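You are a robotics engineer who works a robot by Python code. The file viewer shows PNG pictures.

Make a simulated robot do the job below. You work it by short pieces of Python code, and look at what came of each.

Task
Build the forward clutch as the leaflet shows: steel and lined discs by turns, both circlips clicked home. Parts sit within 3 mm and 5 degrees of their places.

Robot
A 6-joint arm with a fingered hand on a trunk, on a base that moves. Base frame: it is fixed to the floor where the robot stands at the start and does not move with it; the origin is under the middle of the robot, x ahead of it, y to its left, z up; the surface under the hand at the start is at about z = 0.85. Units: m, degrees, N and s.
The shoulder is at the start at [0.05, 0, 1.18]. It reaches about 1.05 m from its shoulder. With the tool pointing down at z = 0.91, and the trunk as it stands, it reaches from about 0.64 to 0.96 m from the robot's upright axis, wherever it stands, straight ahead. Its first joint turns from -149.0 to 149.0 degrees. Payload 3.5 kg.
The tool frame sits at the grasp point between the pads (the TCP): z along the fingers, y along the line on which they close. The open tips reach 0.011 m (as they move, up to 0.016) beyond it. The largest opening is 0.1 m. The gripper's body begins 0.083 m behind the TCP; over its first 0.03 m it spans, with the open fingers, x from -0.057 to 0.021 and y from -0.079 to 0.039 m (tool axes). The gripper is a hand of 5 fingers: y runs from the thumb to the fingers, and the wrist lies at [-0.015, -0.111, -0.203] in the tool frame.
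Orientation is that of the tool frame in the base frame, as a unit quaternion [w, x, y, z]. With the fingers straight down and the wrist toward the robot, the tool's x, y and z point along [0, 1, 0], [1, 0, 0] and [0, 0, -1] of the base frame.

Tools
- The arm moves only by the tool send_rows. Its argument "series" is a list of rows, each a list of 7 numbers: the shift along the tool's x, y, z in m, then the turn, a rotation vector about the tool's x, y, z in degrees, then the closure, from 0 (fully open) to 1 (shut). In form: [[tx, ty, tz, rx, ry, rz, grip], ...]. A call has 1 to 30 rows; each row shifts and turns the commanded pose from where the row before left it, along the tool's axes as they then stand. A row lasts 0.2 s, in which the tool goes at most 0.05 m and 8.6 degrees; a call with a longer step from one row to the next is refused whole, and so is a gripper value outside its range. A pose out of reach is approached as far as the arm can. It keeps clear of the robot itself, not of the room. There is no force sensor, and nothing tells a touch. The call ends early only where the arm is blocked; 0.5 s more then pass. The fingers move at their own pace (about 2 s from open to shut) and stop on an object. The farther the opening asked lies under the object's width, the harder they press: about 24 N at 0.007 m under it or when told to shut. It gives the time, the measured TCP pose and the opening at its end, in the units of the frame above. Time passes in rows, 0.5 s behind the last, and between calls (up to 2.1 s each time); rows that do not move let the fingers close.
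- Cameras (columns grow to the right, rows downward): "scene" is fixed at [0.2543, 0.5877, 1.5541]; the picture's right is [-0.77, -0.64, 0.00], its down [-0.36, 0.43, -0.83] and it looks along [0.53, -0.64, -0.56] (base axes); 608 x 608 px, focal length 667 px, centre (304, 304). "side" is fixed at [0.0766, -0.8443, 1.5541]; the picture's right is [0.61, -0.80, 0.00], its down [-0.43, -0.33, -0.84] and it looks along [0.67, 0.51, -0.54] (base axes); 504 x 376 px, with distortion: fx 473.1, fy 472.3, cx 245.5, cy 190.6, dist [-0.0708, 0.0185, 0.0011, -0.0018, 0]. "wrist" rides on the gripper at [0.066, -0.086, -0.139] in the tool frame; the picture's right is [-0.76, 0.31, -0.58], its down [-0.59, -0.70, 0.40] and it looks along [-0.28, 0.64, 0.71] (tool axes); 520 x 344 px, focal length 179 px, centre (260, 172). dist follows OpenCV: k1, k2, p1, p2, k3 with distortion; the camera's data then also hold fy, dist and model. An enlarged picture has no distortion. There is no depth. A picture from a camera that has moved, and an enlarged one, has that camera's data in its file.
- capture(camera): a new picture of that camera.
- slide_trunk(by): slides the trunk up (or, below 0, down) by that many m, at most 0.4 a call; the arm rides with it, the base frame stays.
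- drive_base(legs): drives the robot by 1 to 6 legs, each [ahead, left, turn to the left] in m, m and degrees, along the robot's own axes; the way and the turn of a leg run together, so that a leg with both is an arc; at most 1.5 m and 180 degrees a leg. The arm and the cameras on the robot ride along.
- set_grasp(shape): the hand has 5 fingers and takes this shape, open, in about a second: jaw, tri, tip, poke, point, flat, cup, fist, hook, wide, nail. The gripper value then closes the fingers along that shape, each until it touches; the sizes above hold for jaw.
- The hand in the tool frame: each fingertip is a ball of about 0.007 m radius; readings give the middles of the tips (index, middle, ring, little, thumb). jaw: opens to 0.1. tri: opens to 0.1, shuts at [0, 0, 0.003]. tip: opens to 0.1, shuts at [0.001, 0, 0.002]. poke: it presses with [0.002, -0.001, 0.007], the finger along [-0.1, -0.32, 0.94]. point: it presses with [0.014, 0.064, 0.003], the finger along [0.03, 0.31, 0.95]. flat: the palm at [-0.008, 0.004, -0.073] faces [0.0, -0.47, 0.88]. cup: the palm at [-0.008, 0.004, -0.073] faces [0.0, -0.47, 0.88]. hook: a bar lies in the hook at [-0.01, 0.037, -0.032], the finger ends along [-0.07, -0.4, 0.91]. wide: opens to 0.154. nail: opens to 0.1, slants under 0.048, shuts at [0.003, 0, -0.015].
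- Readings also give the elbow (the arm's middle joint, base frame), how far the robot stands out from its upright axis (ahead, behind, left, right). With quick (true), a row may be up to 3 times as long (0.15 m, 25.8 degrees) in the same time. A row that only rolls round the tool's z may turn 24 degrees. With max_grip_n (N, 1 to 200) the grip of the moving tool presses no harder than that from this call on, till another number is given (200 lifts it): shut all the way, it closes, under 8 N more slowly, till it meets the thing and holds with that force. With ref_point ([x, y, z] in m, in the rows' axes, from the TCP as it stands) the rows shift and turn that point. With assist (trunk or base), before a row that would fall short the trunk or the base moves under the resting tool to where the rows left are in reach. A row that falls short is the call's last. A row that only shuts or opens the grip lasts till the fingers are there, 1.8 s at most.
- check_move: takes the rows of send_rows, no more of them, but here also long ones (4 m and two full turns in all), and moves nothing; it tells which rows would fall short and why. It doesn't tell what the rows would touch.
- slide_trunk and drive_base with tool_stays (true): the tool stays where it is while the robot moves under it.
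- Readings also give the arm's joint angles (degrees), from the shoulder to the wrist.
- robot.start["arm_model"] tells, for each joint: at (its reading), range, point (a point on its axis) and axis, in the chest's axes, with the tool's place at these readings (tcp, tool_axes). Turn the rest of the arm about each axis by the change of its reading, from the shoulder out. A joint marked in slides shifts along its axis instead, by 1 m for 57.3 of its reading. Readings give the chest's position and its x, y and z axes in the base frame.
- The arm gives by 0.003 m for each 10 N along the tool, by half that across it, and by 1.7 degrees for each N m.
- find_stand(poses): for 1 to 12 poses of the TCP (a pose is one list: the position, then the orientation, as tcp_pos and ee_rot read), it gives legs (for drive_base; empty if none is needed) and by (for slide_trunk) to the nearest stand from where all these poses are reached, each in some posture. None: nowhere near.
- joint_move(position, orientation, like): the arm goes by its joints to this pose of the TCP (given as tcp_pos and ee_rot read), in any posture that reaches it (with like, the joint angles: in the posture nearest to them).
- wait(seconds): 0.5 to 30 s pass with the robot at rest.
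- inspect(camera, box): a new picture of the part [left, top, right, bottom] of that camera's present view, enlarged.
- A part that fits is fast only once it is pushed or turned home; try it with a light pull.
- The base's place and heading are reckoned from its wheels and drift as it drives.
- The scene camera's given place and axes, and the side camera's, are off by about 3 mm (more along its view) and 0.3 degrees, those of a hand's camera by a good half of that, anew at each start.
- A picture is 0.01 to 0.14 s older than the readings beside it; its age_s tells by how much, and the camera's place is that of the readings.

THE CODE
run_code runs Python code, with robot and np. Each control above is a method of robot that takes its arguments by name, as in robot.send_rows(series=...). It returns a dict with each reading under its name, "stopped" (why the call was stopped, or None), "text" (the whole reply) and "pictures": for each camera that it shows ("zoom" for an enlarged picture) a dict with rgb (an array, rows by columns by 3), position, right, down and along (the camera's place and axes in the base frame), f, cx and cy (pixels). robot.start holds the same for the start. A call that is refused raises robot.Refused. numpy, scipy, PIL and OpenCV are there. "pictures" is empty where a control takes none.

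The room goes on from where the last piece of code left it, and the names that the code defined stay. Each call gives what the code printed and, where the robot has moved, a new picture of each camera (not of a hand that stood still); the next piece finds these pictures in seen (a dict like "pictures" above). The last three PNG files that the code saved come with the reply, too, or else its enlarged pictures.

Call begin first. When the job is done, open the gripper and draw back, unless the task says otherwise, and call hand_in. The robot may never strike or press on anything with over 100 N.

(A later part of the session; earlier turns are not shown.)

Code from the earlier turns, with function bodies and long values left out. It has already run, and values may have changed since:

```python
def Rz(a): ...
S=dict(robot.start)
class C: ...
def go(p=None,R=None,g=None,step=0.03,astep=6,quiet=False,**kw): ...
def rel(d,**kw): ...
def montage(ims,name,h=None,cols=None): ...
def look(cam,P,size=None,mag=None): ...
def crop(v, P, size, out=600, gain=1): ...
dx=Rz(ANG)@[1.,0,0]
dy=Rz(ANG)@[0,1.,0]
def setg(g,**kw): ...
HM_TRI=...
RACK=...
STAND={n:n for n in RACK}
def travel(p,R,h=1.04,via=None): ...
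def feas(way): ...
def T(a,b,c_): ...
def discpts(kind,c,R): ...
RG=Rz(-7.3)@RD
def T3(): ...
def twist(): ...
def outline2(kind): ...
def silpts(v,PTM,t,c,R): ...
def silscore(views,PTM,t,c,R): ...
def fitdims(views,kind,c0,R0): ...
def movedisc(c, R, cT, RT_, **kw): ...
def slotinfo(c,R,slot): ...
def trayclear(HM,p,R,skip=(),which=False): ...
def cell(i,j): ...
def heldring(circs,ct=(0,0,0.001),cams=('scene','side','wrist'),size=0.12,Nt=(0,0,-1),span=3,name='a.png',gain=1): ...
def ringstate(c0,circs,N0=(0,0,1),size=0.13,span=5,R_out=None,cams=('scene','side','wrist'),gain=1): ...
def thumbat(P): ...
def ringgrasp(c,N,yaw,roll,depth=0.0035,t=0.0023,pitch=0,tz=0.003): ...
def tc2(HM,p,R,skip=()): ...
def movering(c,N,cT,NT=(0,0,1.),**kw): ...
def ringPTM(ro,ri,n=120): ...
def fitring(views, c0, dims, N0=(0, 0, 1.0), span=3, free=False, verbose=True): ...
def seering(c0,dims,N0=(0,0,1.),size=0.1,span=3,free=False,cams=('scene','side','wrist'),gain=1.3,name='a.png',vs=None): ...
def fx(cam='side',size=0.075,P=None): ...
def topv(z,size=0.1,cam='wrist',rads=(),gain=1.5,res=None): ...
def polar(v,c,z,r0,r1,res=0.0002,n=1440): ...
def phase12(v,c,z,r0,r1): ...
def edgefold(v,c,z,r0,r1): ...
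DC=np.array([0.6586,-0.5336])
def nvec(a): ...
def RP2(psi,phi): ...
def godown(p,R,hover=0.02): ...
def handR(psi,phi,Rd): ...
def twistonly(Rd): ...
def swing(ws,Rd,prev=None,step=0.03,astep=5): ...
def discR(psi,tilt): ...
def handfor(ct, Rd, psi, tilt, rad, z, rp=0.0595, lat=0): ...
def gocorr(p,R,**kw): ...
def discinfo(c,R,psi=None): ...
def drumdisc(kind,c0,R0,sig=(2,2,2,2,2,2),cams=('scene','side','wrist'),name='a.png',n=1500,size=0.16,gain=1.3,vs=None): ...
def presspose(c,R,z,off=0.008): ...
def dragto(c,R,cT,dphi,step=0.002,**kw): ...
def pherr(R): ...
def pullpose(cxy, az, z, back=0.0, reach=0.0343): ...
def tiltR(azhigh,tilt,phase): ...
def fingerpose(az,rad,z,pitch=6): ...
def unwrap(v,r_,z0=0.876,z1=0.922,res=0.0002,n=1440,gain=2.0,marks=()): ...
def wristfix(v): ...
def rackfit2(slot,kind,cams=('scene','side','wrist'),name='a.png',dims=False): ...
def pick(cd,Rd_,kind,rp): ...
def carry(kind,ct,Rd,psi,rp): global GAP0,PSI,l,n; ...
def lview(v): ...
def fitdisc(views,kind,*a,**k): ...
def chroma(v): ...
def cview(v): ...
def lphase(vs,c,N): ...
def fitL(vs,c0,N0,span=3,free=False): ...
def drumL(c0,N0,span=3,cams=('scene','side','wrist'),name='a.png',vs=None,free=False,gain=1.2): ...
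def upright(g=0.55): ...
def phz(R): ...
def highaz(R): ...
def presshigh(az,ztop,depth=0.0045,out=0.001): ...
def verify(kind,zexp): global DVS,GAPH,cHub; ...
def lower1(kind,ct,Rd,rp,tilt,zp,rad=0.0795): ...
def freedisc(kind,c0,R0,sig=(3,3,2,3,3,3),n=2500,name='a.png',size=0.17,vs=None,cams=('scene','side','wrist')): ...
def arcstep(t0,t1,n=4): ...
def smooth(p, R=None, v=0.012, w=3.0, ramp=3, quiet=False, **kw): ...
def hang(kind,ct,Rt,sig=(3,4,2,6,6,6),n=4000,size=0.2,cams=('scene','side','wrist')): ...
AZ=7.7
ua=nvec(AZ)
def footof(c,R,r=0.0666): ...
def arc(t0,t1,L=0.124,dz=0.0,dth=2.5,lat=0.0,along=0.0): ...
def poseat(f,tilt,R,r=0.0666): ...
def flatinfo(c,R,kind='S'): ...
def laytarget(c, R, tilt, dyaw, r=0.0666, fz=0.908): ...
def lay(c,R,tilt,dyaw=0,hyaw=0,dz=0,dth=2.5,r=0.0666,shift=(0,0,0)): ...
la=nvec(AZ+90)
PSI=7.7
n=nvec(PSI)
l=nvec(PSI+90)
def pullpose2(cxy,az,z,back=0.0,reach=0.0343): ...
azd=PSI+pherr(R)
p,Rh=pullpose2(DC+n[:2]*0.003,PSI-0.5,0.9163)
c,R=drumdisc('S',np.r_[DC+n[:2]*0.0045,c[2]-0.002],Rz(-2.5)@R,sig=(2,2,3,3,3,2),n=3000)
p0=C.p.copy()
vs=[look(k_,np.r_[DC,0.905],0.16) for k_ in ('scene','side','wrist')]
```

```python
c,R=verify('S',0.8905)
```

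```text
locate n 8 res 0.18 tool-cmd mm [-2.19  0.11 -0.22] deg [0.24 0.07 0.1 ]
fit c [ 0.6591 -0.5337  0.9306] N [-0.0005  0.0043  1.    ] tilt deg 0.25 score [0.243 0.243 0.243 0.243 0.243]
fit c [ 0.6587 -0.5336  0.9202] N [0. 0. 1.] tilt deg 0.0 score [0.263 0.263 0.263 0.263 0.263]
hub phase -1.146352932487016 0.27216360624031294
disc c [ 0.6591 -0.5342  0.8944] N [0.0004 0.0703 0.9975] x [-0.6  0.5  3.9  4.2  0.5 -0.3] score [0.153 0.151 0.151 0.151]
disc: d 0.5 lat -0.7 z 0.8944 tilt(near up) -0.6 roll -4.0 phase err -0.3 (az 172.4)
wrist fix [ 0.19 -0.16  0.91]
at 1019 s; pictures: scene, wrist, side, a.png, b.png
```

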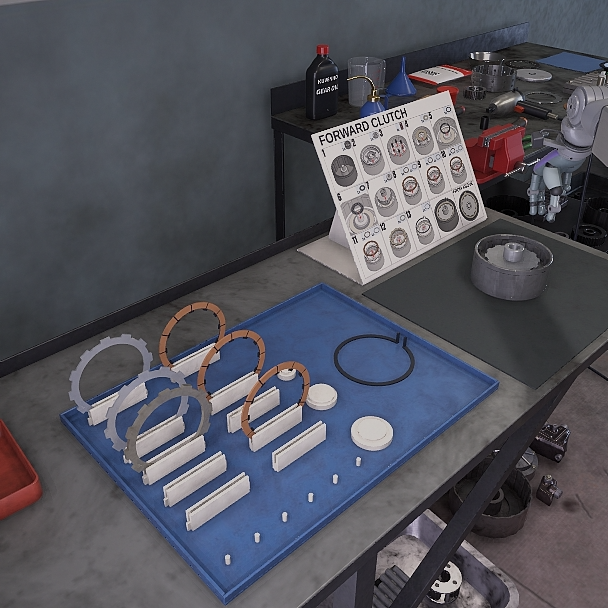

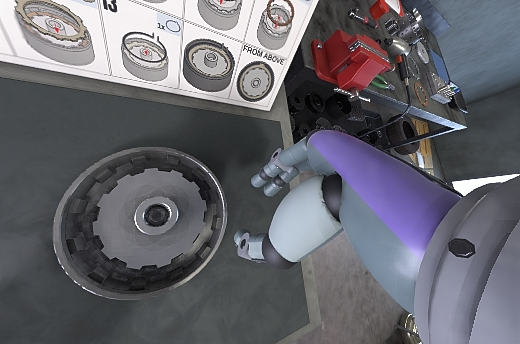

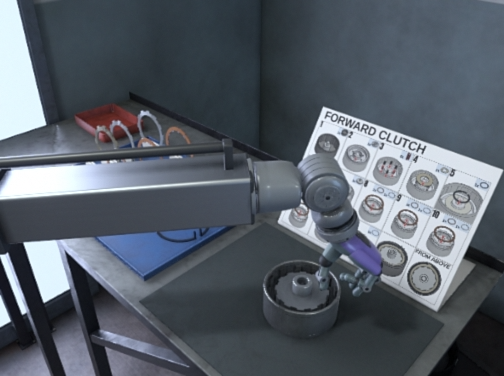

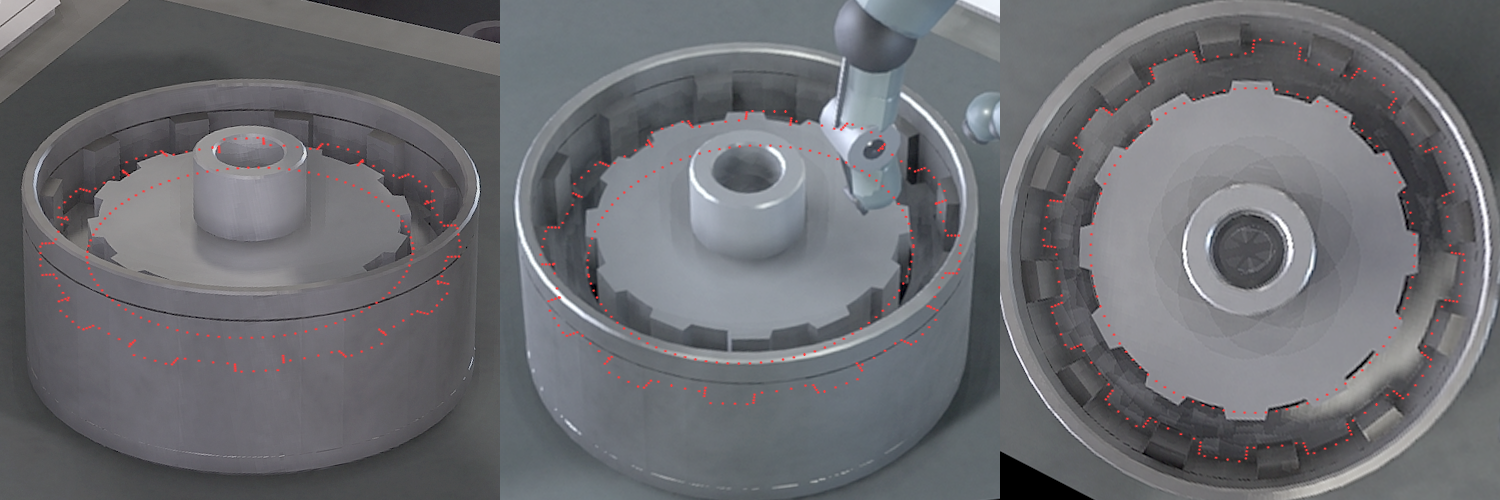

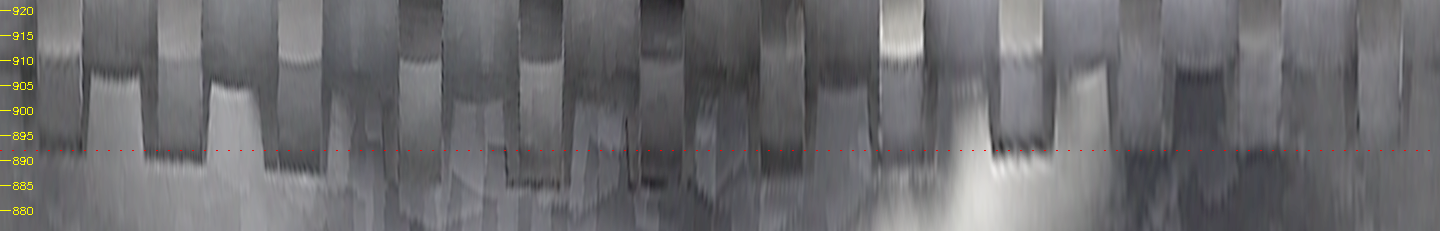

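```python
STAND.pop('S2',None) if isinstance(STAND,dict) else None
print(STAND,RACK)
print(RG.round(3),type(HM_TRI),len(HM_TRI))
```

```text
{'S1': None, 'PP': 'PP', 'S3': 'S3', 'S4': 'S4', 'L1': None, 'L2': 'L2', 'CC': None, 'L3': 'L3', 'L4': 'L4'} {'S1': array([0.6965, 0.2194]), 'S2': array([0.7461, 0.213 ]), 'PP': array([0.7957, 0.2067]), 'S3': array([0.8453, 0.2003]), 'S4': array([0.9445, 0.1876]), 'L1': array([0.6787, 0.0805]), 'L2': array([0.7283, 0.0742]), 'CC': array([0.7779, 0.0678]), 'L3': array([0.8275, 0.0615]), 'L4': array([0.9267, 0.0487])}
[[ 0.127  0.992  0.   ]
 [ 0.992 -0.127  0.   ]
 [ 0.     0.    -1.   ]] <class 'list'> 5
at 1019 s; pictures: none, as the robot has not moved
```

```python
s_='L2';kind='L'
rel([0,0,max(0.002,1.02-C.p[2])],g=0.75,step=0.02,quiet=True)
travel(np.r_[RACK[s_],1.03]+dy*-0.02,RG,h=1.04)
cd,Rd_=rackfit2(s_,kind)
print(cd,Rd_)
```

```text
disc c [0.7286 0.0718 0.9168] N [-0.9915  0.1292  0.0179] x [-0.2 -2.3 -0.6 -0.1  1.1 -2. ] score [0.251 0.251 0.251 0.251]
phase -1.9457298183898744 lean 1.0233811577162903
[0.7286 0.0718 0.9168] [[ 0.0133  0.1297 -0.9915]
 [-0.0359  0.991   0.1292]
 [ 0.9993  0.0339  0.0179]]
at 1027 s; pictures: scene, wrist, side, a.png
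```

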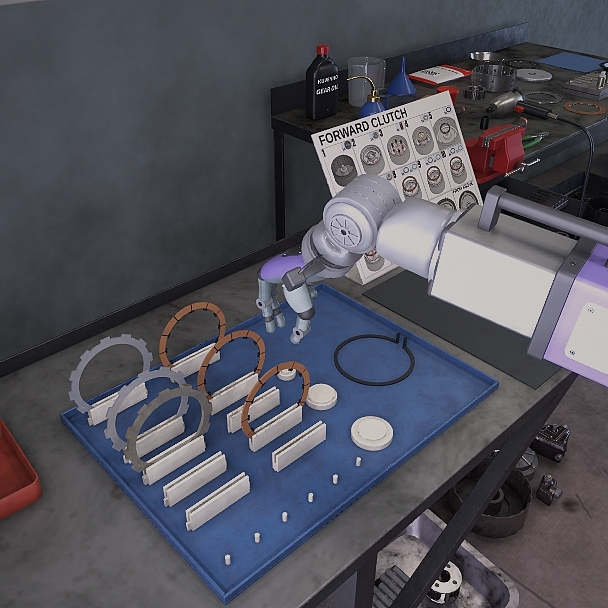

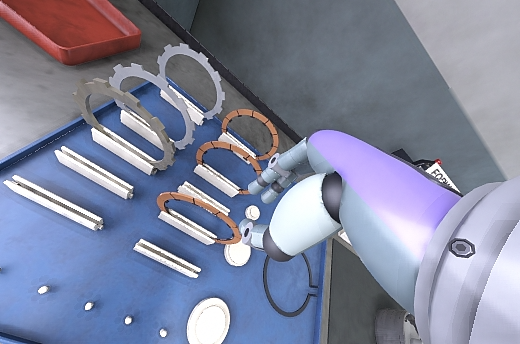

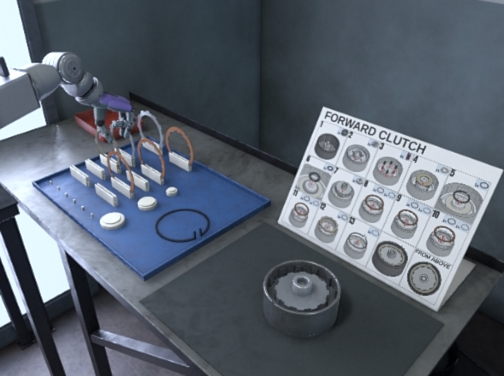

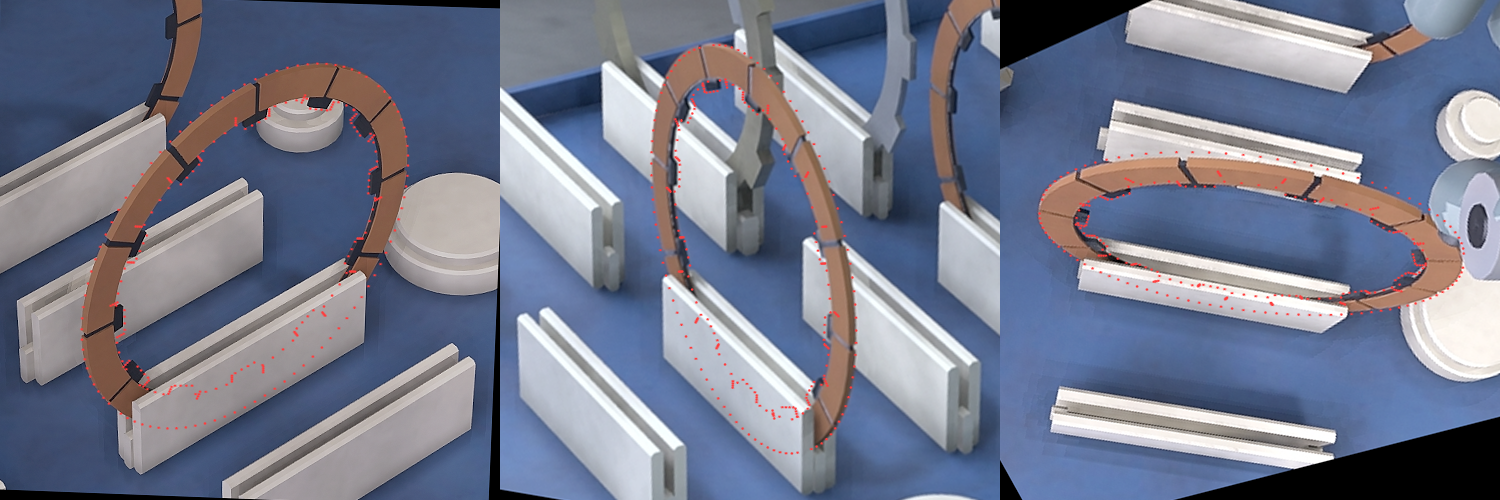

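```python
def looppose(cd,Rd_,ang,rT):
    N=Rd_[:,2]*np.sign(Rd_[:,2]@dx);up=np.cross(N,dy);up*=np.sign(up[2])/np.linalg.norm(up);side=np.cross(up,N);side*=np.sign(side@dy)
    rad=up*np.cos(np.radians(ang))+side*np.sin(np.radians(ang))
    z=-rad;y=N;x=np.cross(y,z)
    return cd+rad*rT,np.stack([x,y,z],1)
p,Rh=looppose(cd,Rd_,13.1,0.0523-0.012)
print(p,Rh.round(3),tc2(HM_TRI,p,Rh,skip=('L2',)),feas([(p+[0,0,0.05],Rh),(p,Rh)]))
go(p+[0,0,0.055],Rh,g=0.72,step=0.015,quiet=True)
gocorr(p+[0,0,0.04],Rh,step=0.008,quiet=True)
go(C.p-[0,0,0.035],step=0.007,quiet=True);gocorr(p,Rh,step=0.003)
print((setg(1.0,max_grip_n=8)[[0,1,4]]*1000).round(1).tolist())
print((np.array(robot.wait(seconds=1)['fingertips'])[[0,1,4]]*1000).round(1).tolist())
vs=[look(k_,p,0.1) for k_ in ('scene','side','wrist')]
montage([crop(v,p,0.09,500,1.3) for v in vs],'b.png')
```

```text
[0.7305 0.0808 0.956 ] [[ 0.122  0.991 -0.047]
 [ 0.966 -0.129 -0.223]
 [-0.227 -0.018 -0.974]] ('L3', np.float64(52.9)) ok
t 1030.9 p [0.7308 0.0807 0.9557] err mm [ 0.3 -0.   0.8] rot err [ 0.11 -0.05 -0.26] gap 0.0276 q [-12.2, 88.2, 0.0, 6.3, -25.4, -58.8, 22.9] 
[[9.1, 5.4, 2.6], [-9.1, 4.5, 3.8], [0.5, -5.8, 3.9]]
[[9.0, 6.7, 1.2], [-8.9, 1.9, 3.7], [0.3, -3.7, 2.2]]
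at 1034 s; pictures: scene, wrist, side, b.png
```

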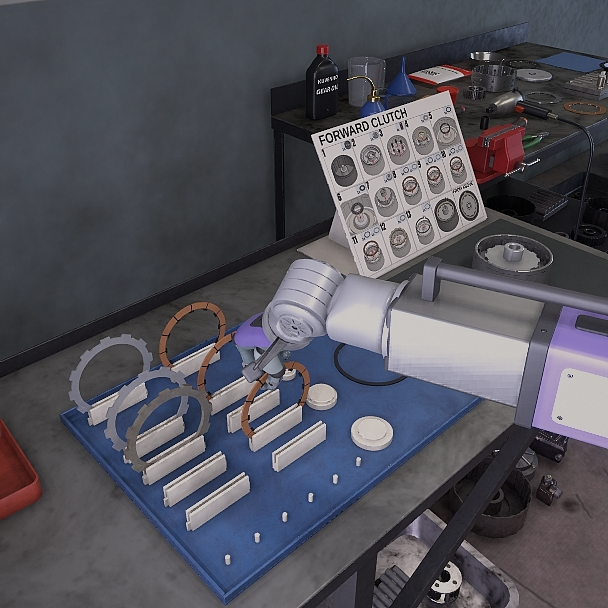

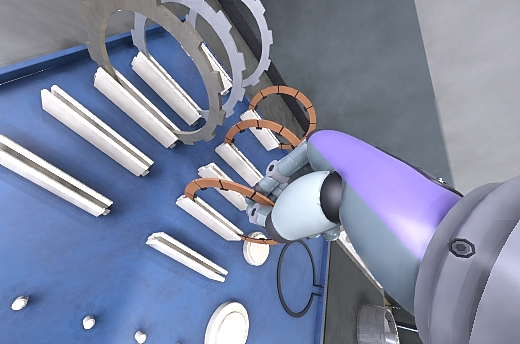

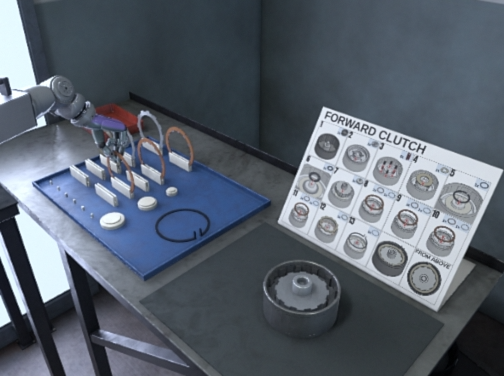

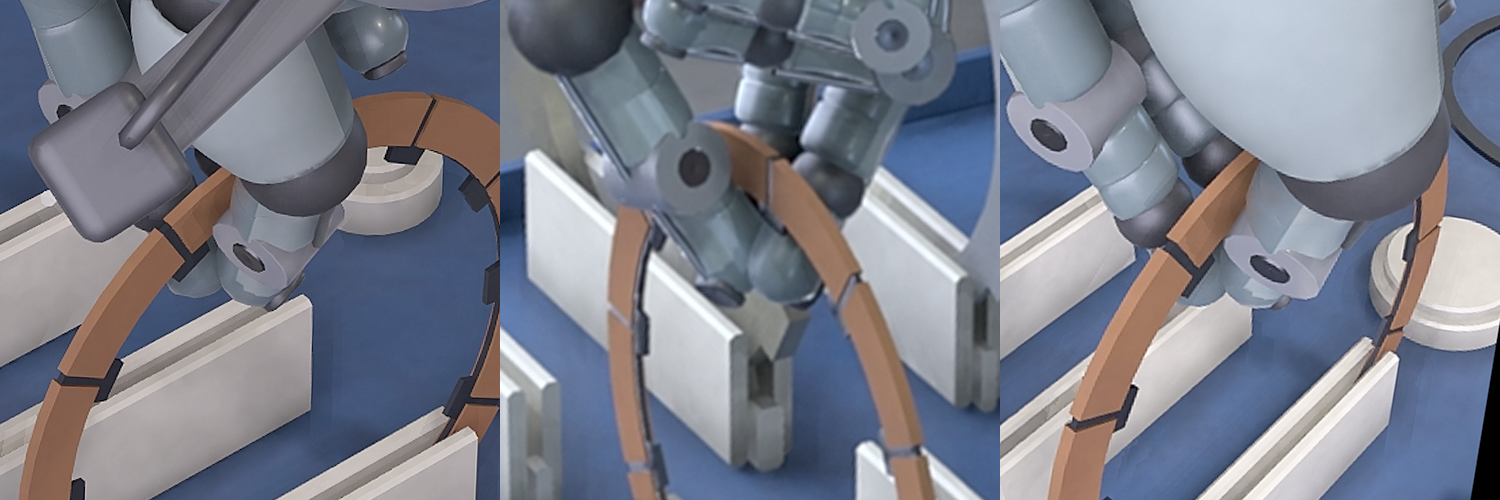

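```python
print((setg(1.0,max_grip_n=15)[[0,1,4]]*1000).round(1).tolist())
pU,RU=looppose(cd,Rd_,0,0.0523-0.012)
smooth(pU+[0,0,0.010],RU,v=0.003,w=2,quiet=True);print((np.array(S['fingertips'])[[0,1,4]]*1000).round(1).tolist())
smooth(C.p+[0,0,0.032],v=0.005)
robot.wait(seconds=1.5)
ct=np.array([0,0,0.041]);Rt=Rh.T@Rd_
c,R,ct,Rt=hang('L',ct,Rt,sig=(3,3,2,5,5,5),n=5000)
```

```text
[[8.8, 5.9, 2.9], [-8.9, 0.9, 2.9], [0.5, -0.4, 2.0]]
[[7.7, 5.2, 2.6], [-8.9, 0.9, 2.9], [1.0, -2.2, 2.4]]
t 1038.6 p [0.7302 0.0723 1.0009] err mm [0.9 0.6 1.8] rot err [ 0.1   0.11 -0.28] gap 0.0 q [-7.0, 92.7, 0.0, 5.5, -10.0, -58.1, 17.4] 
disc c [0.7184 0.0696 0.9626] N [-0.9435  0.2809  0.1758] x [  5.1  -2.3   9.9 -11.5   7.1   2.9] score [0.232 0.162 0.151 0.151]
tilt 79.9 high az -16.6 tooth az -65.5
in tool [-3.5 -9.9 36.6] N [ 0.157 -0.975 -0.158] spin -12.9 tips [[7.7, 5.2, 2.6], [-11.6, -2.0, 1.8], [-0.8, -1.0, 1.5]]
at 1040 s; pictures: scene, wrist, side, a.png
```

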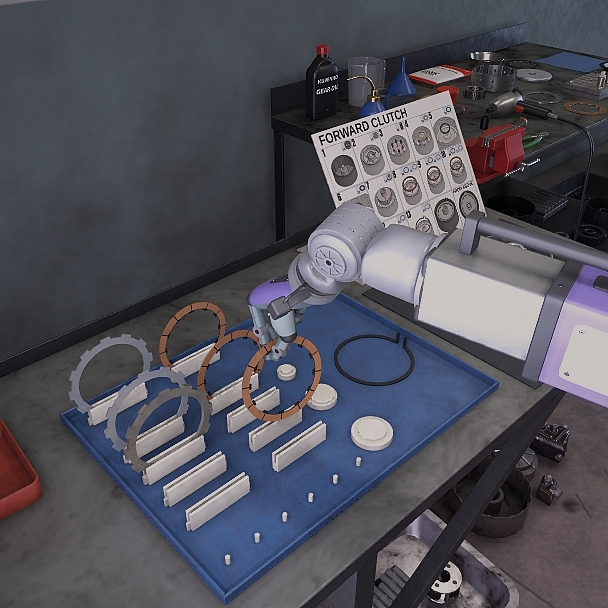

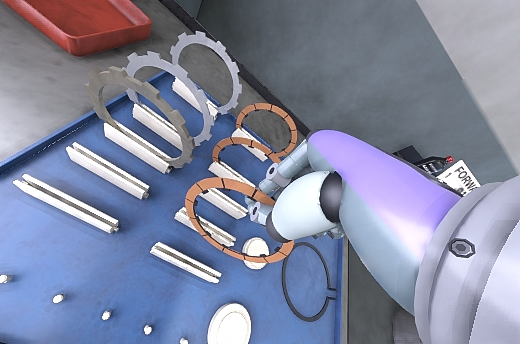

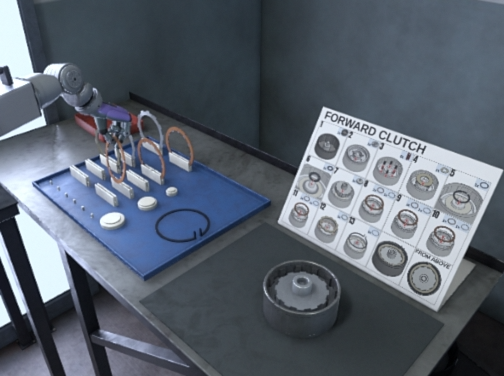

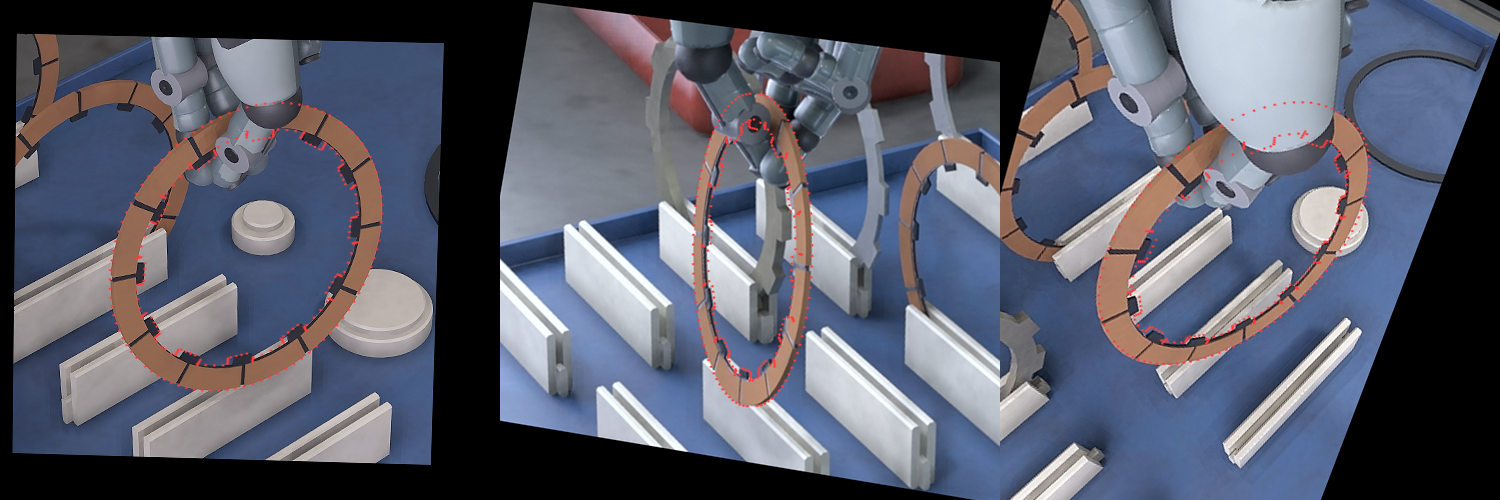

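```python
STAND['L2']=None
def setaz(a):
    global AZ,ua,la,PSI,n,l
    AZ=a;ua=nvec(a);la=nvec(a+90);PSI=a;n=ua;l=la
RF={'S':0.0666,'L':0.0624,'P':0.0668}
def tipsmm(): return (np.array(S['fingertips'])[[0,1,4]]*1000).round(1).tolist()
def handforfoot(kind,ct,Rt,fT):
    # hand pose (tool down) that puts the held disc's foot at fT with its plane square to AZ
    N=Rt[:,2]*np.sign(-Rt[1,2]);off=np.degrees(np.arctan2(-N[0],-N[1]))   # disc yaw less hand yaw
    Rh=RP2(AZ-off,0);Rw=Rh@Rt;Nw=Rw[:,2];up=np.array([0,0,1.])-Nw*Nw[2];up/=np.linalg.norm(up)
    return fT-(Rh@ct-up*RF[kind]),Rh
def loopcarry(kind,ct,Rt,xf=0.043):
    p,Rh=handforfoot(kind,ct,Rt,np.r_[DC,0.9072]-ua*xf);p[2]=1.045
    smooth(np.r_[C.p[:2],1.045],v=0.008,quiet=True)
    if C.p[1]>0.13: smooth(np.array([0.70,0.13,1.045]),v=0.012,quiet=True)
    smooth(np.array([0.69,-0.22,1.045]),v=0.014,quiet=True);print(tipsmm())
    smooth(p,Rh,v=0.014);robot.wait(seconds=1.5)
GAP0=GAPH=14.0
setaz(-0.8)
loopcarry('L',ct,Rt)
c,R,ct,Rt=hang('L',ct,Rt,sig=(2,3,2,4,4,4),n=5000);f=footof(c,R,RF['L'])
```

```text
[[7.7, 5.2, 2.6], [-11.3, -2.0, 2.5], [-0.8, -1.0, 1.5]]
t 1053.5 p [ 0.6325 -0.5276  1.0452] err mm [-2.3  0.6  0.2] rot err [ 0.22  0.26 -0.21] gap 0.0 q [49.6, 95.4, 0.0, 14.7, 31.6, -76.1, -60.1] 
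disc c [ 0.6253 -0.5327  1.0072] N [-0.9897  0.0033  0.1433] x [-1.3  0.2  0.   0.8 -0.8  2.6] score [0.221 0.22  0.22  0.219]
tilt 81.8 high az -0.2 tooth az -48.5
in tool [ -3.1 -10.1  37.8] N [ 0.147 -0.979 -0.143] spin -10.3 tips [[7.7, 5.2, 2.6], [-11.3, -2.0, 2.5], [-0.8, -1.0, 1.5]]
foot: along -42.3 lat 0.3 z 0.9454 | centre along -33.3 lat 0.4
at 1055 s; pictures: scene, wrist, side, a.png
```

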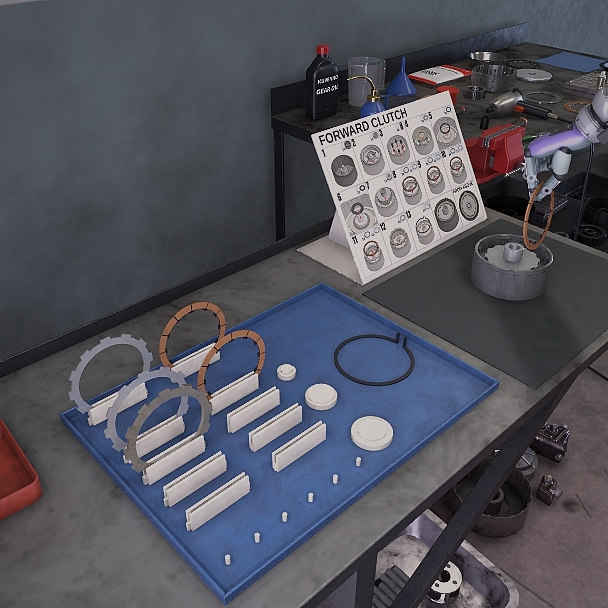

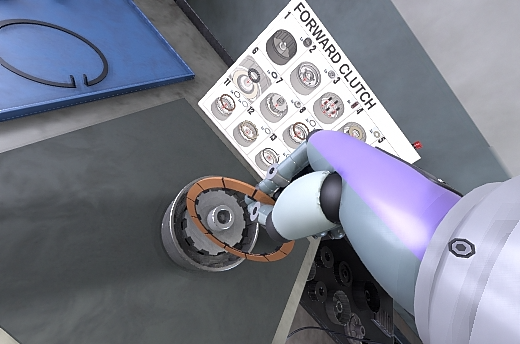

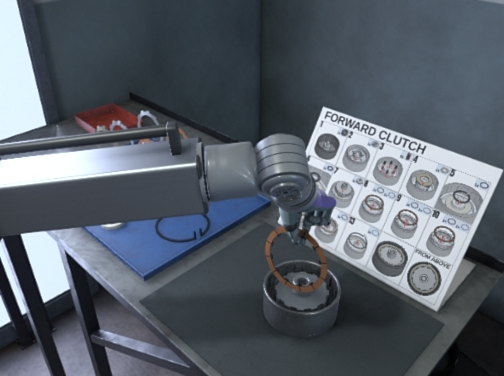

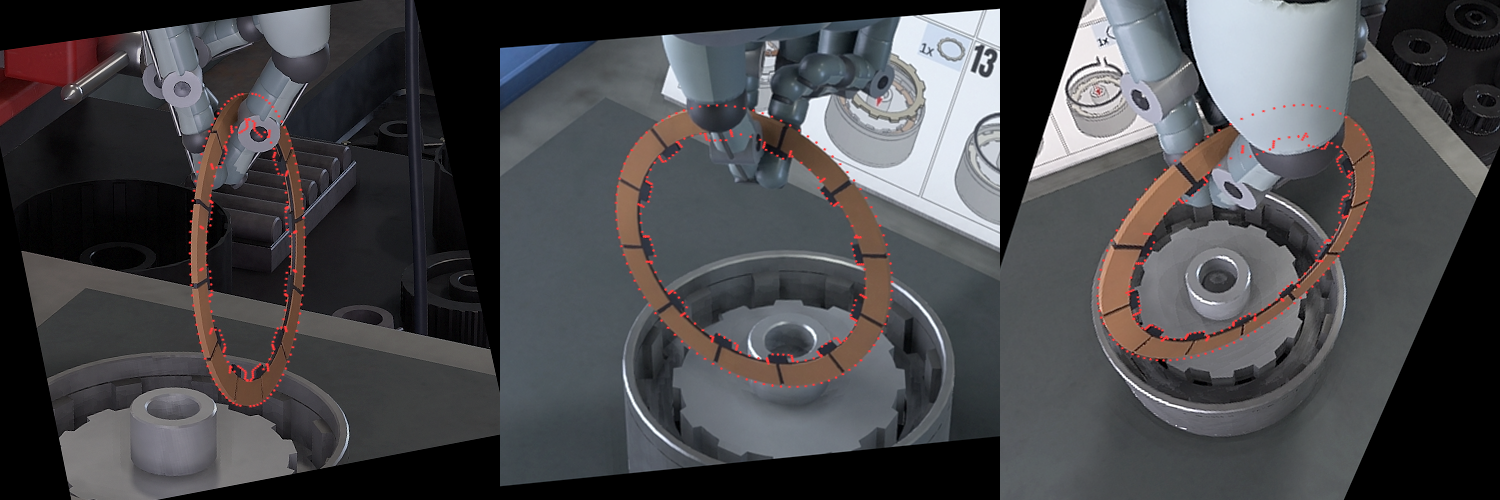

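```python
flatinfo(c,R,'L')
dz=0.9072-f[2]
smooth(C.p+[0,0,dz-0.0003],v=0.005,quiet=True);c=c+[0,0,dz]
LOOP=np.array([0,0,-0.019])
cg,Rg=lay(c,R,72,r=RF['L'])
print((setg(1.0,max_grip_n=8)[[0,1,4]]*1000).round(1).tolist())
cg,Rg=lay(cg,Rg,55,r=RF['L'])
c,R,ct,Rt=hang('L',C.R.T@(cg-C.p),C.R.T@Rg,sig=(3,3,2,4,4,4),n=5000);f=footof(c,R,RF['L']);flatinfo(c,R,'L');
```

```text
spin vs steepest -9.1; flat phase err 6.7; low pts [[-42.3, 0.1, 38.2], [-42.3, 4.1, 38.3], [-42.2, -4.0, 38.4], [-42.3, 8.2, 38.7], [-42.1, -8.1, 38.8], [-42.2, 12.2, 39.3]]
foot: along -42.3 lat 0.3 z 0.9072 | centre along -33.3 lat 0.4
t 1058.9 p [ 0.6526 -0.5286  1.0032] err mm [-2.  -0.3  1.5] rot err [ 0.3   0.35 -0.21] gap 0.0 q [48.4, 92.1, 0.0, 15.3, 31.6, -72.6, -60.8] 
[[8.7, 6.1, 1.6], [-10.1, -1.0, 2.2], [1.7, -1.4, 2.4]]
foot: along -42.3 lat 0.3 z 0.9072 | centre along -23.0 lat 0.5
t 1062.0 p [ 0.6842 -0.5276  0.986 ] err mm [-1.9  0.8  0.5] rot err [ 0.3   0.35 -0.21] gap 0.0 q [46.7, 90.8, 0.0, 16.5, 31.3, -70.6, -59.9] 
disc c [ 0.6556 -0.5321  0.9594] N [-0.7983 -0.2225  0.5596] x [ 2.8  1.2 -2.2 13.4  2.3 -0.9] score [0.227 0.223 0.205 0.203]
tilt 56.0 high az 15.6 tooth az -16.0
in tool [  0.8 -30.7  26.1] N [-0.105 -0.822 -0.56 ] spin 11.9 tips [[9.3, 6.0, 1.6], [-10.1, -1.0, 2.2], [1.0, -0.1, 1.2]]
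foot: along -36.5 lat -8.3 z 0.9077 | centre along -3.0 lat 1.5
spin vs steepest 11.0; flat phase err 12.6; low pts [[-36.0, -10.1, 0.5], [-37.1, -6.2, 0.6], [-34.7, -14.0, 0.8], [-38.1, -2.2, 0.8], [-33.3, -17.8, 1.2], [-39.0, 1.8, 1.2]]
at 1062 s; pictures: scene, wrist, side, a.png
```

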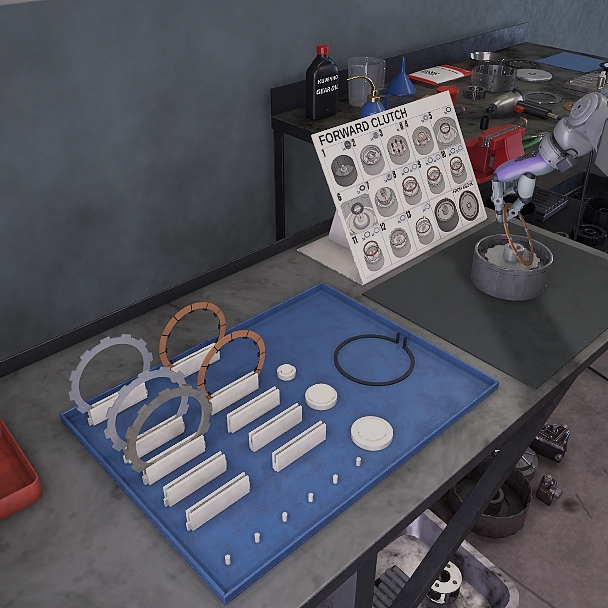

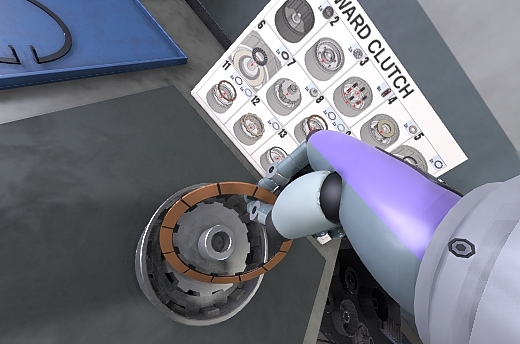

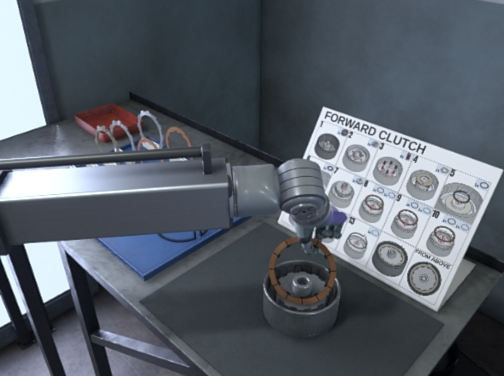

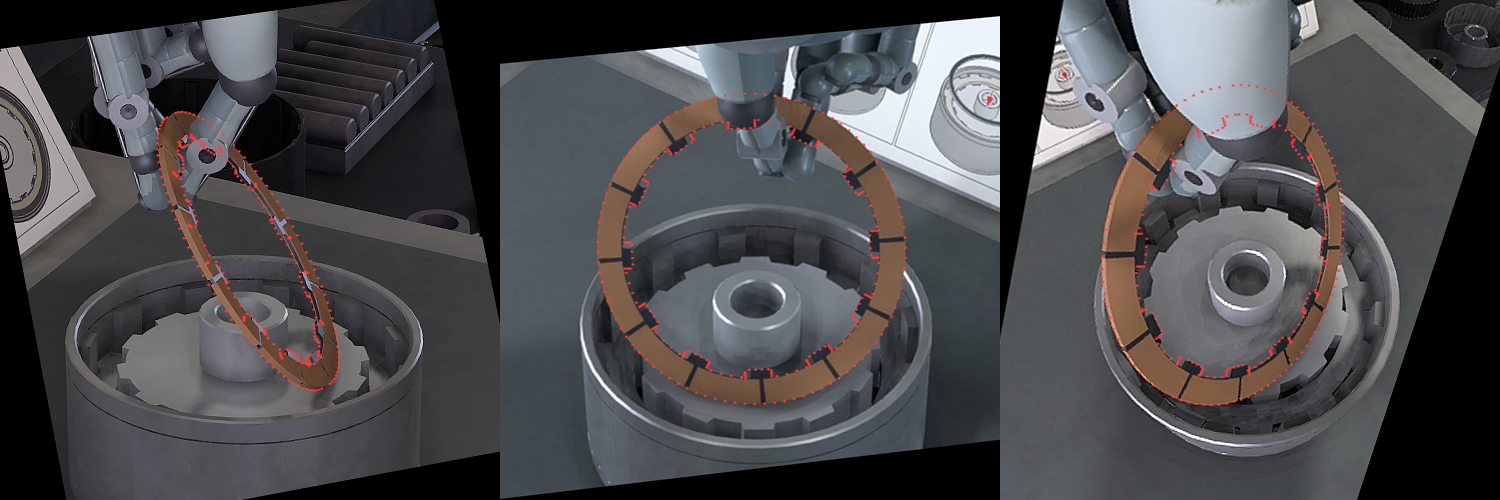

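```python
A=Rz(-12.5)
cT=c-ua*0.005-la*0.0015
smooth(cT+A@(C.p-c),A@C.R,v=0.002,w=1.5)
c,R,ct,Rt=hang('L',ct,Rt,sig=(3,3,2,4,4,5),n=5000);f=footof(c,R,RF['L']);flatinfo(c,R,'L');
```

```text
t 1064.7 p [ 0.68   -0.5359  0.9857] err mm [-1.1  0.6  0.2] rot err [ 0.33  0.15 -0.12] gap 0.0 q [46.4, 90.8, 0.0, 15.5, 26.7, -64.4, -48.1] 
disc c [ 0.6474 -0.5378  0.9575] N [-0.7981 -0.0107  0.6024] x [-2.  -5.   1.8 -2.8  2.5  3.6] score [0.221 0.221 0.22  0.22 ]
tilt 53.0 high az 0.8 tooth az -22.0
in tool [ -3.7 -33.6  28. ] N [-0.069 -0.795 -0.602] spin -14.1 tips [[9.3, 6.0, 1.6], [-10.1, -1.0, 2.2], [1.0, -0.1, 1.2]]
foot: along -48.7 lat -5.3 z 0.9077 | centre along -11.2 lat -4.3
spin vs steepest -14.2; flat phase err 2.6; low pts [[-48.8, -4.2, 0.5], [-48.6, -8.3, 0.6], [-48.7, -0.1, 0.7], [-48.3, -12.3, 0.8], [-48.6, 4.0, 1.1], [-47.8, -16.4, 1.3]]
at 1065 s; pictures: scene, wrist, side, a.png
```

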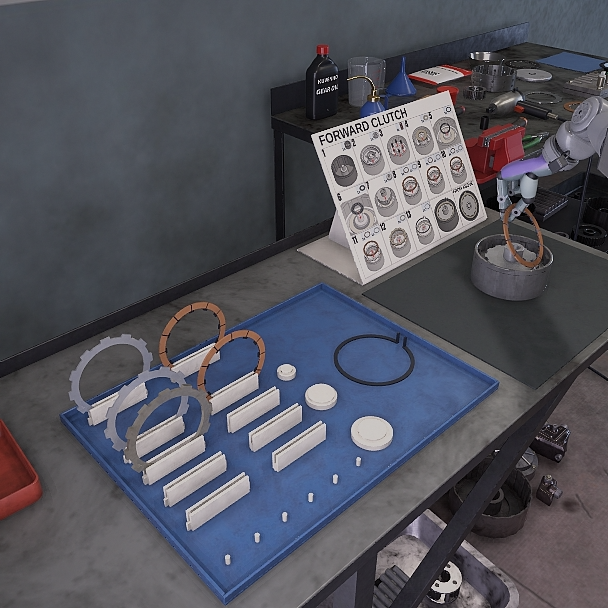

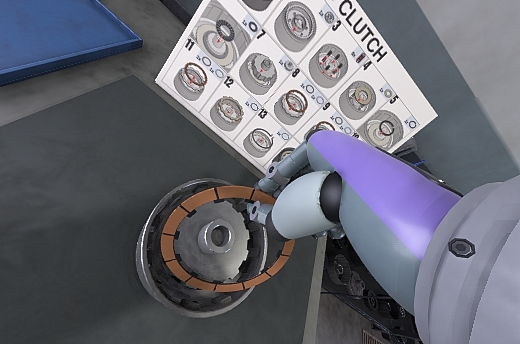

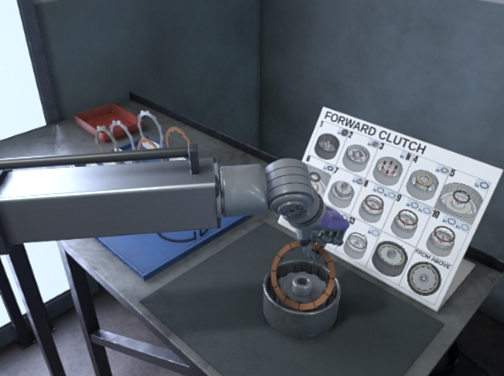

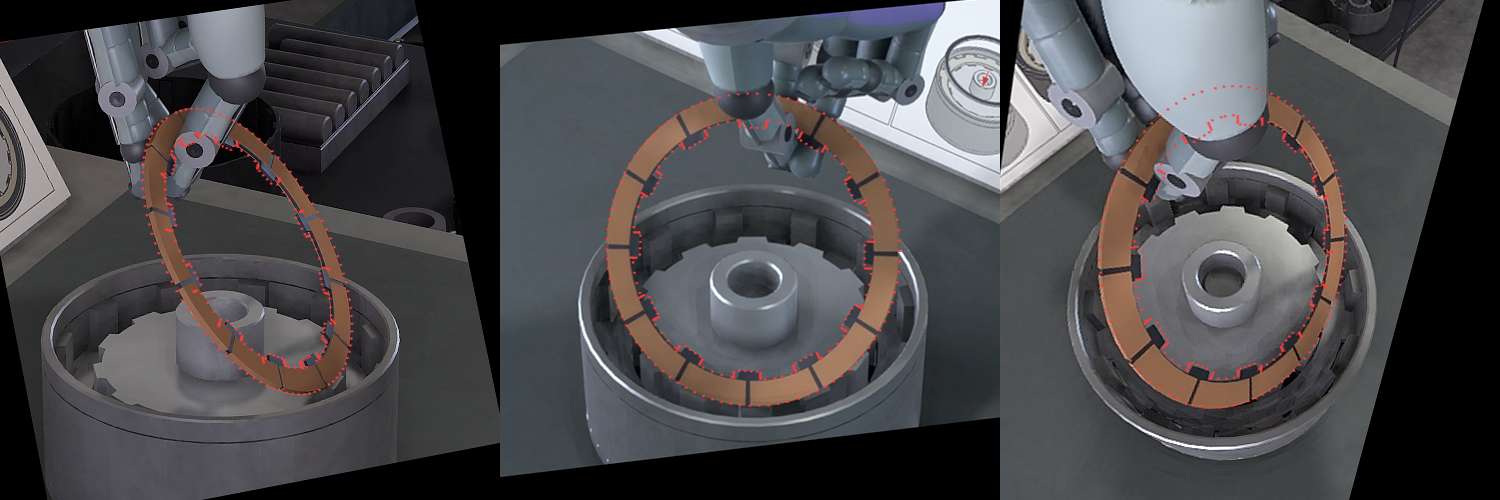

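```python
LOOP=np.array([0,0,-0.018])
smooth(C.p+ua*0.005+la*0.002+[0,0,0.0005],v=0.002,quiet=True);c=c+ua*0.005+la*0.002
cg,Rg=lay(c,R,35,r=RF['L'],hyaw=-1.5,shift=ua*0.001+la*0.0005)
c,R,ct,Rt=hang('L',C.R.T@(cg-C.p),C.R.T@Rg,sig=(3,3,2,4,4,4),n=5000);f=footof(c,R,RF['L']);flatinfo(c,R,'L');
```

```text
foot: along -43.7 lat -3.3 z 0.9077 | centre along -6.2 lat -2.3
t 1068.4 p [ 0.7117 -0.5341  0.9599] err mm [-1.7 -0.4  0.6] rot err [ 0.15 -0.17 -0.08] gap 0.0 q [44.4, 88.8, 0.0, 16.5, 25.5, -60.8, -45.6] 
disc c [ 0.6671 -0.5357  0.9445] N [-0.5823  0.0492  0.8114] x [ 0.8 -0.3  0.8 -3.2 -1.4  2.8] score [0.217 0.216 0.216 0.216]
tilt 35.8 high az -4.8 tooth az -13.3
in tool [ -6.5 -45.9  14.8] N [-0.009 -0.584 -0.811] spin -10.6 tips [[9.3, 6.0, 1.6], [-9.9, -1.4, 2.0], [1.0, -0.1, 1.2]]
foot: along -42.0 lat 1.6 z 0.9081 | centre along 8.5 lat -2.0
spin vs steepest -6.9; flat phase err 4.2; low pts [[-41.9, 3.0, 0.9], [-42.2, -1.1, 0.9], [-41.4, 7.1, 1.0], [-42.2, -5.1, 1.1], [-40.8, 11.1, 1.3], [-42.0, -9.2, 1.4]]
at 1068 s; pictures: scene, wrist, side, a.png
```

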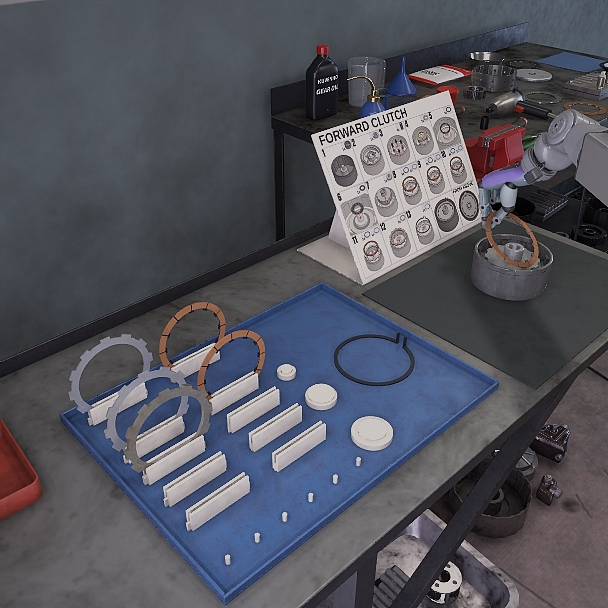

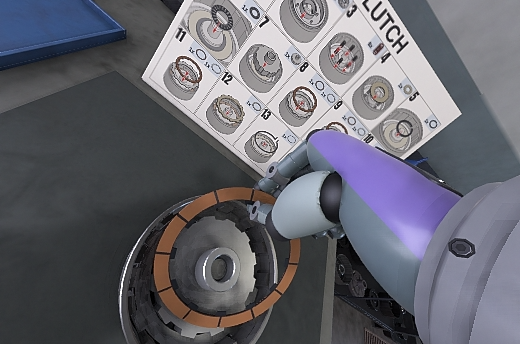

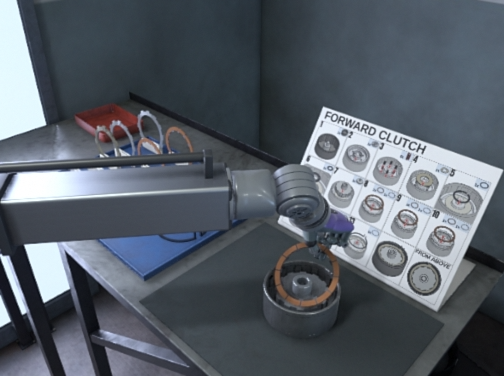

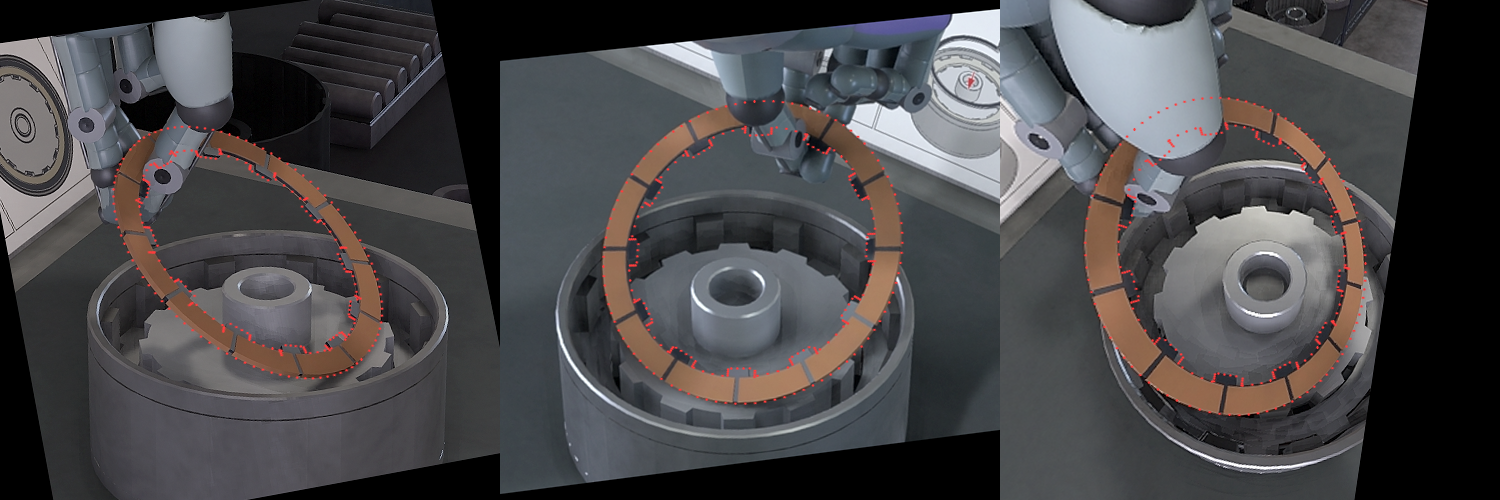

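```python
cg,Rg=lay(c,R,22,r=RF['L'],hyaw=-4,dyaw=-1,shift=la*0.002)
print(C.p)
for g in (0.96,0.92,0.88,0.84):
    t=setg(g);t=np.array(robot.wait(seconds=0.5)['fingertips']);print(g,(t[[0,1,4]]*1000).round(1).tolist())
    if t[4,1]<-0.012: break
rel([0,0,0.03],step=0.005,quiet=True)
cg,Rg=poseat(footof(cg,Rg,RF['L']),10,Rg,RF['L'])
c,R=drumL(cg,Rg[:,2],span=7)
```

```text
foot: along -42.0 lat 1.6 z 0.9081 | centre along 8.5 lat -2.0
t 1070.3 p [ 0.724  -0.5342  0.935 ] err mm [-3.   0.6  0.6] rot err [ 0.26  0.22 -0.14] gap 0.0 q [43.3, 87.0, 0.0, 16.9, 23.2, -57.3, -40.7] 
[ 0.727  -0.5348  0.9344]
0.96 [[8.7, 8.7, 3.0], [-9.6, 8.8, 3.7], [-0.1, -9.7, 2.9]]
0.92 [[9.2, 10.4, 3.0], [-8.6, 12.1, 3.5], [-0.1, -12.5, 2.9]]
foot: along -42.0 lat 3.6 z 0.9081 | centre along 15.6 lat -1.5
groove phase per view [np.float32(16.7), np.float32(16.7), np.float32(16.7)]
disc: d 13.5 lat -1.0 z 0.9183 tilt(near up) 8.9 roll -1.0 phase err 2.7 (az -13.3)
at 1074 s; pictures: scene, wrist, side, a.png
```

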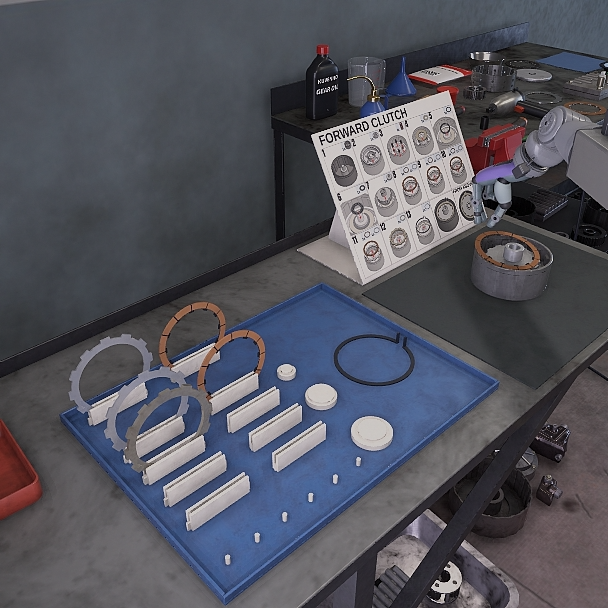

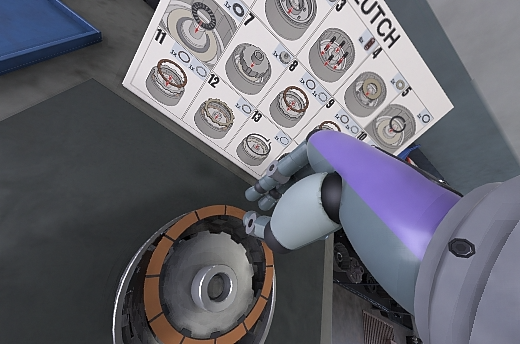

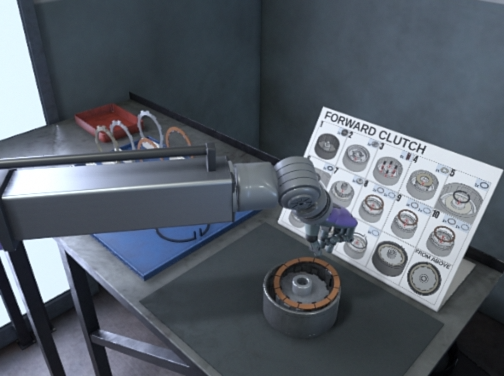

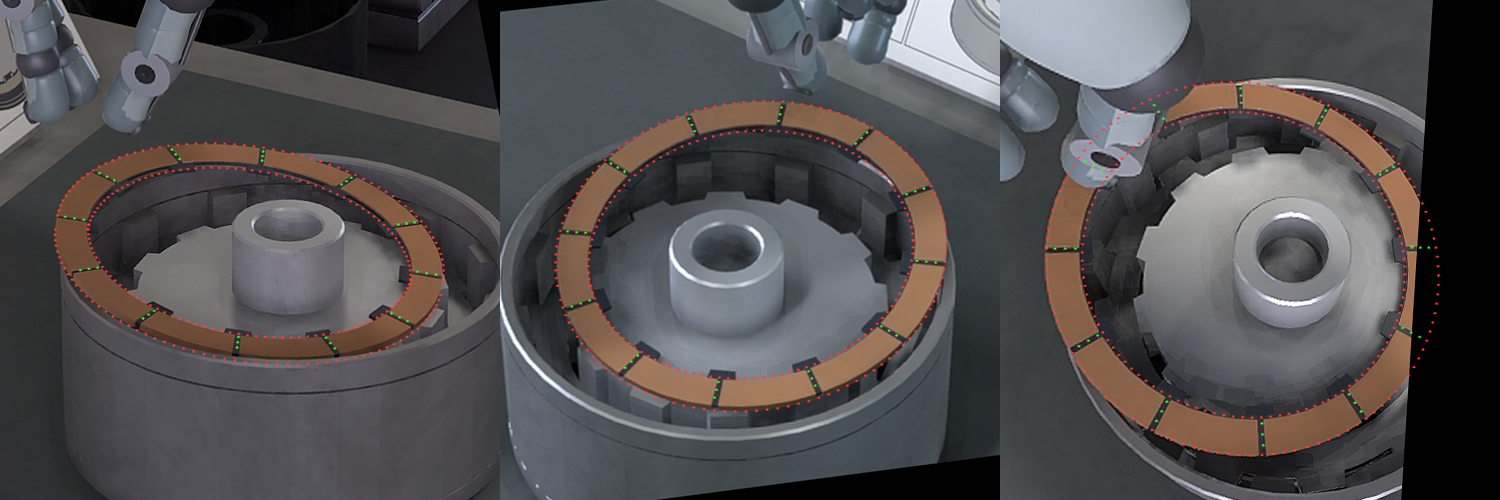

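```python
def pullin(c,azd,g,reach,z=0.9163,back=0.005):
    p,Rh=pullpose2(c,azd,z,back=back,reach=reach)
    if C.p[2]<0.96: rel([0,0,0.962-C.p[2]],step=0.008,quiet=True)
    go(np.r_[p[:2],0.962],Rh,g=g,step=0.02,astep=7,quiet=True);setg(g,max_grip_n=200)
    go(p+[0,0,0.012],Rh,step=0.01,quiet=True);gocorr(p+[0,0,0.003],Rh,step=0.005,quiet=True);gocorr(p,Rh,step=0.002,quiet=True)
    p,Rh=pullpose2(c,azd,z,reach=reach);gocorr(p,Rh,step=0.0015,quiet=True)
def pullto(cxy,azd,reach,z=0.9163):
    p,Rh=pullpose2(cxy,azd,z,reach=reach);gocorr(p,Rh,step=0.001,astep=0.6)
pullin(c,16.7,0.51,0.0323)
pullto(DC+n[:2]*0.003,13.6,0.0323)
c,R=drumL(np.r_[DC+n[:2]*0.0035,0.912],[0,0,1.],span=5)
```

```text
t 1083.6 p [ 0.6339 -0.5392  0.9207] err mm [-1.9  1.6  1.8] rot err [0.08 0.18 0.2 ] gap 0.0494 q [39.9, 85.3, 0.0, 12.1, -20.6, -53.5, 35.2] 
groove phase per view [np.float32(16.1), np.float32(15.7), np.float32(16.0)]
disc: d 5.5 lat -0.5 z 0.9103 tilt(near up) 2.3 roll -1.0 phase err 1.9 (az -14.1)
at 1084 s; pictures: scene, wrist, side, a.png
```

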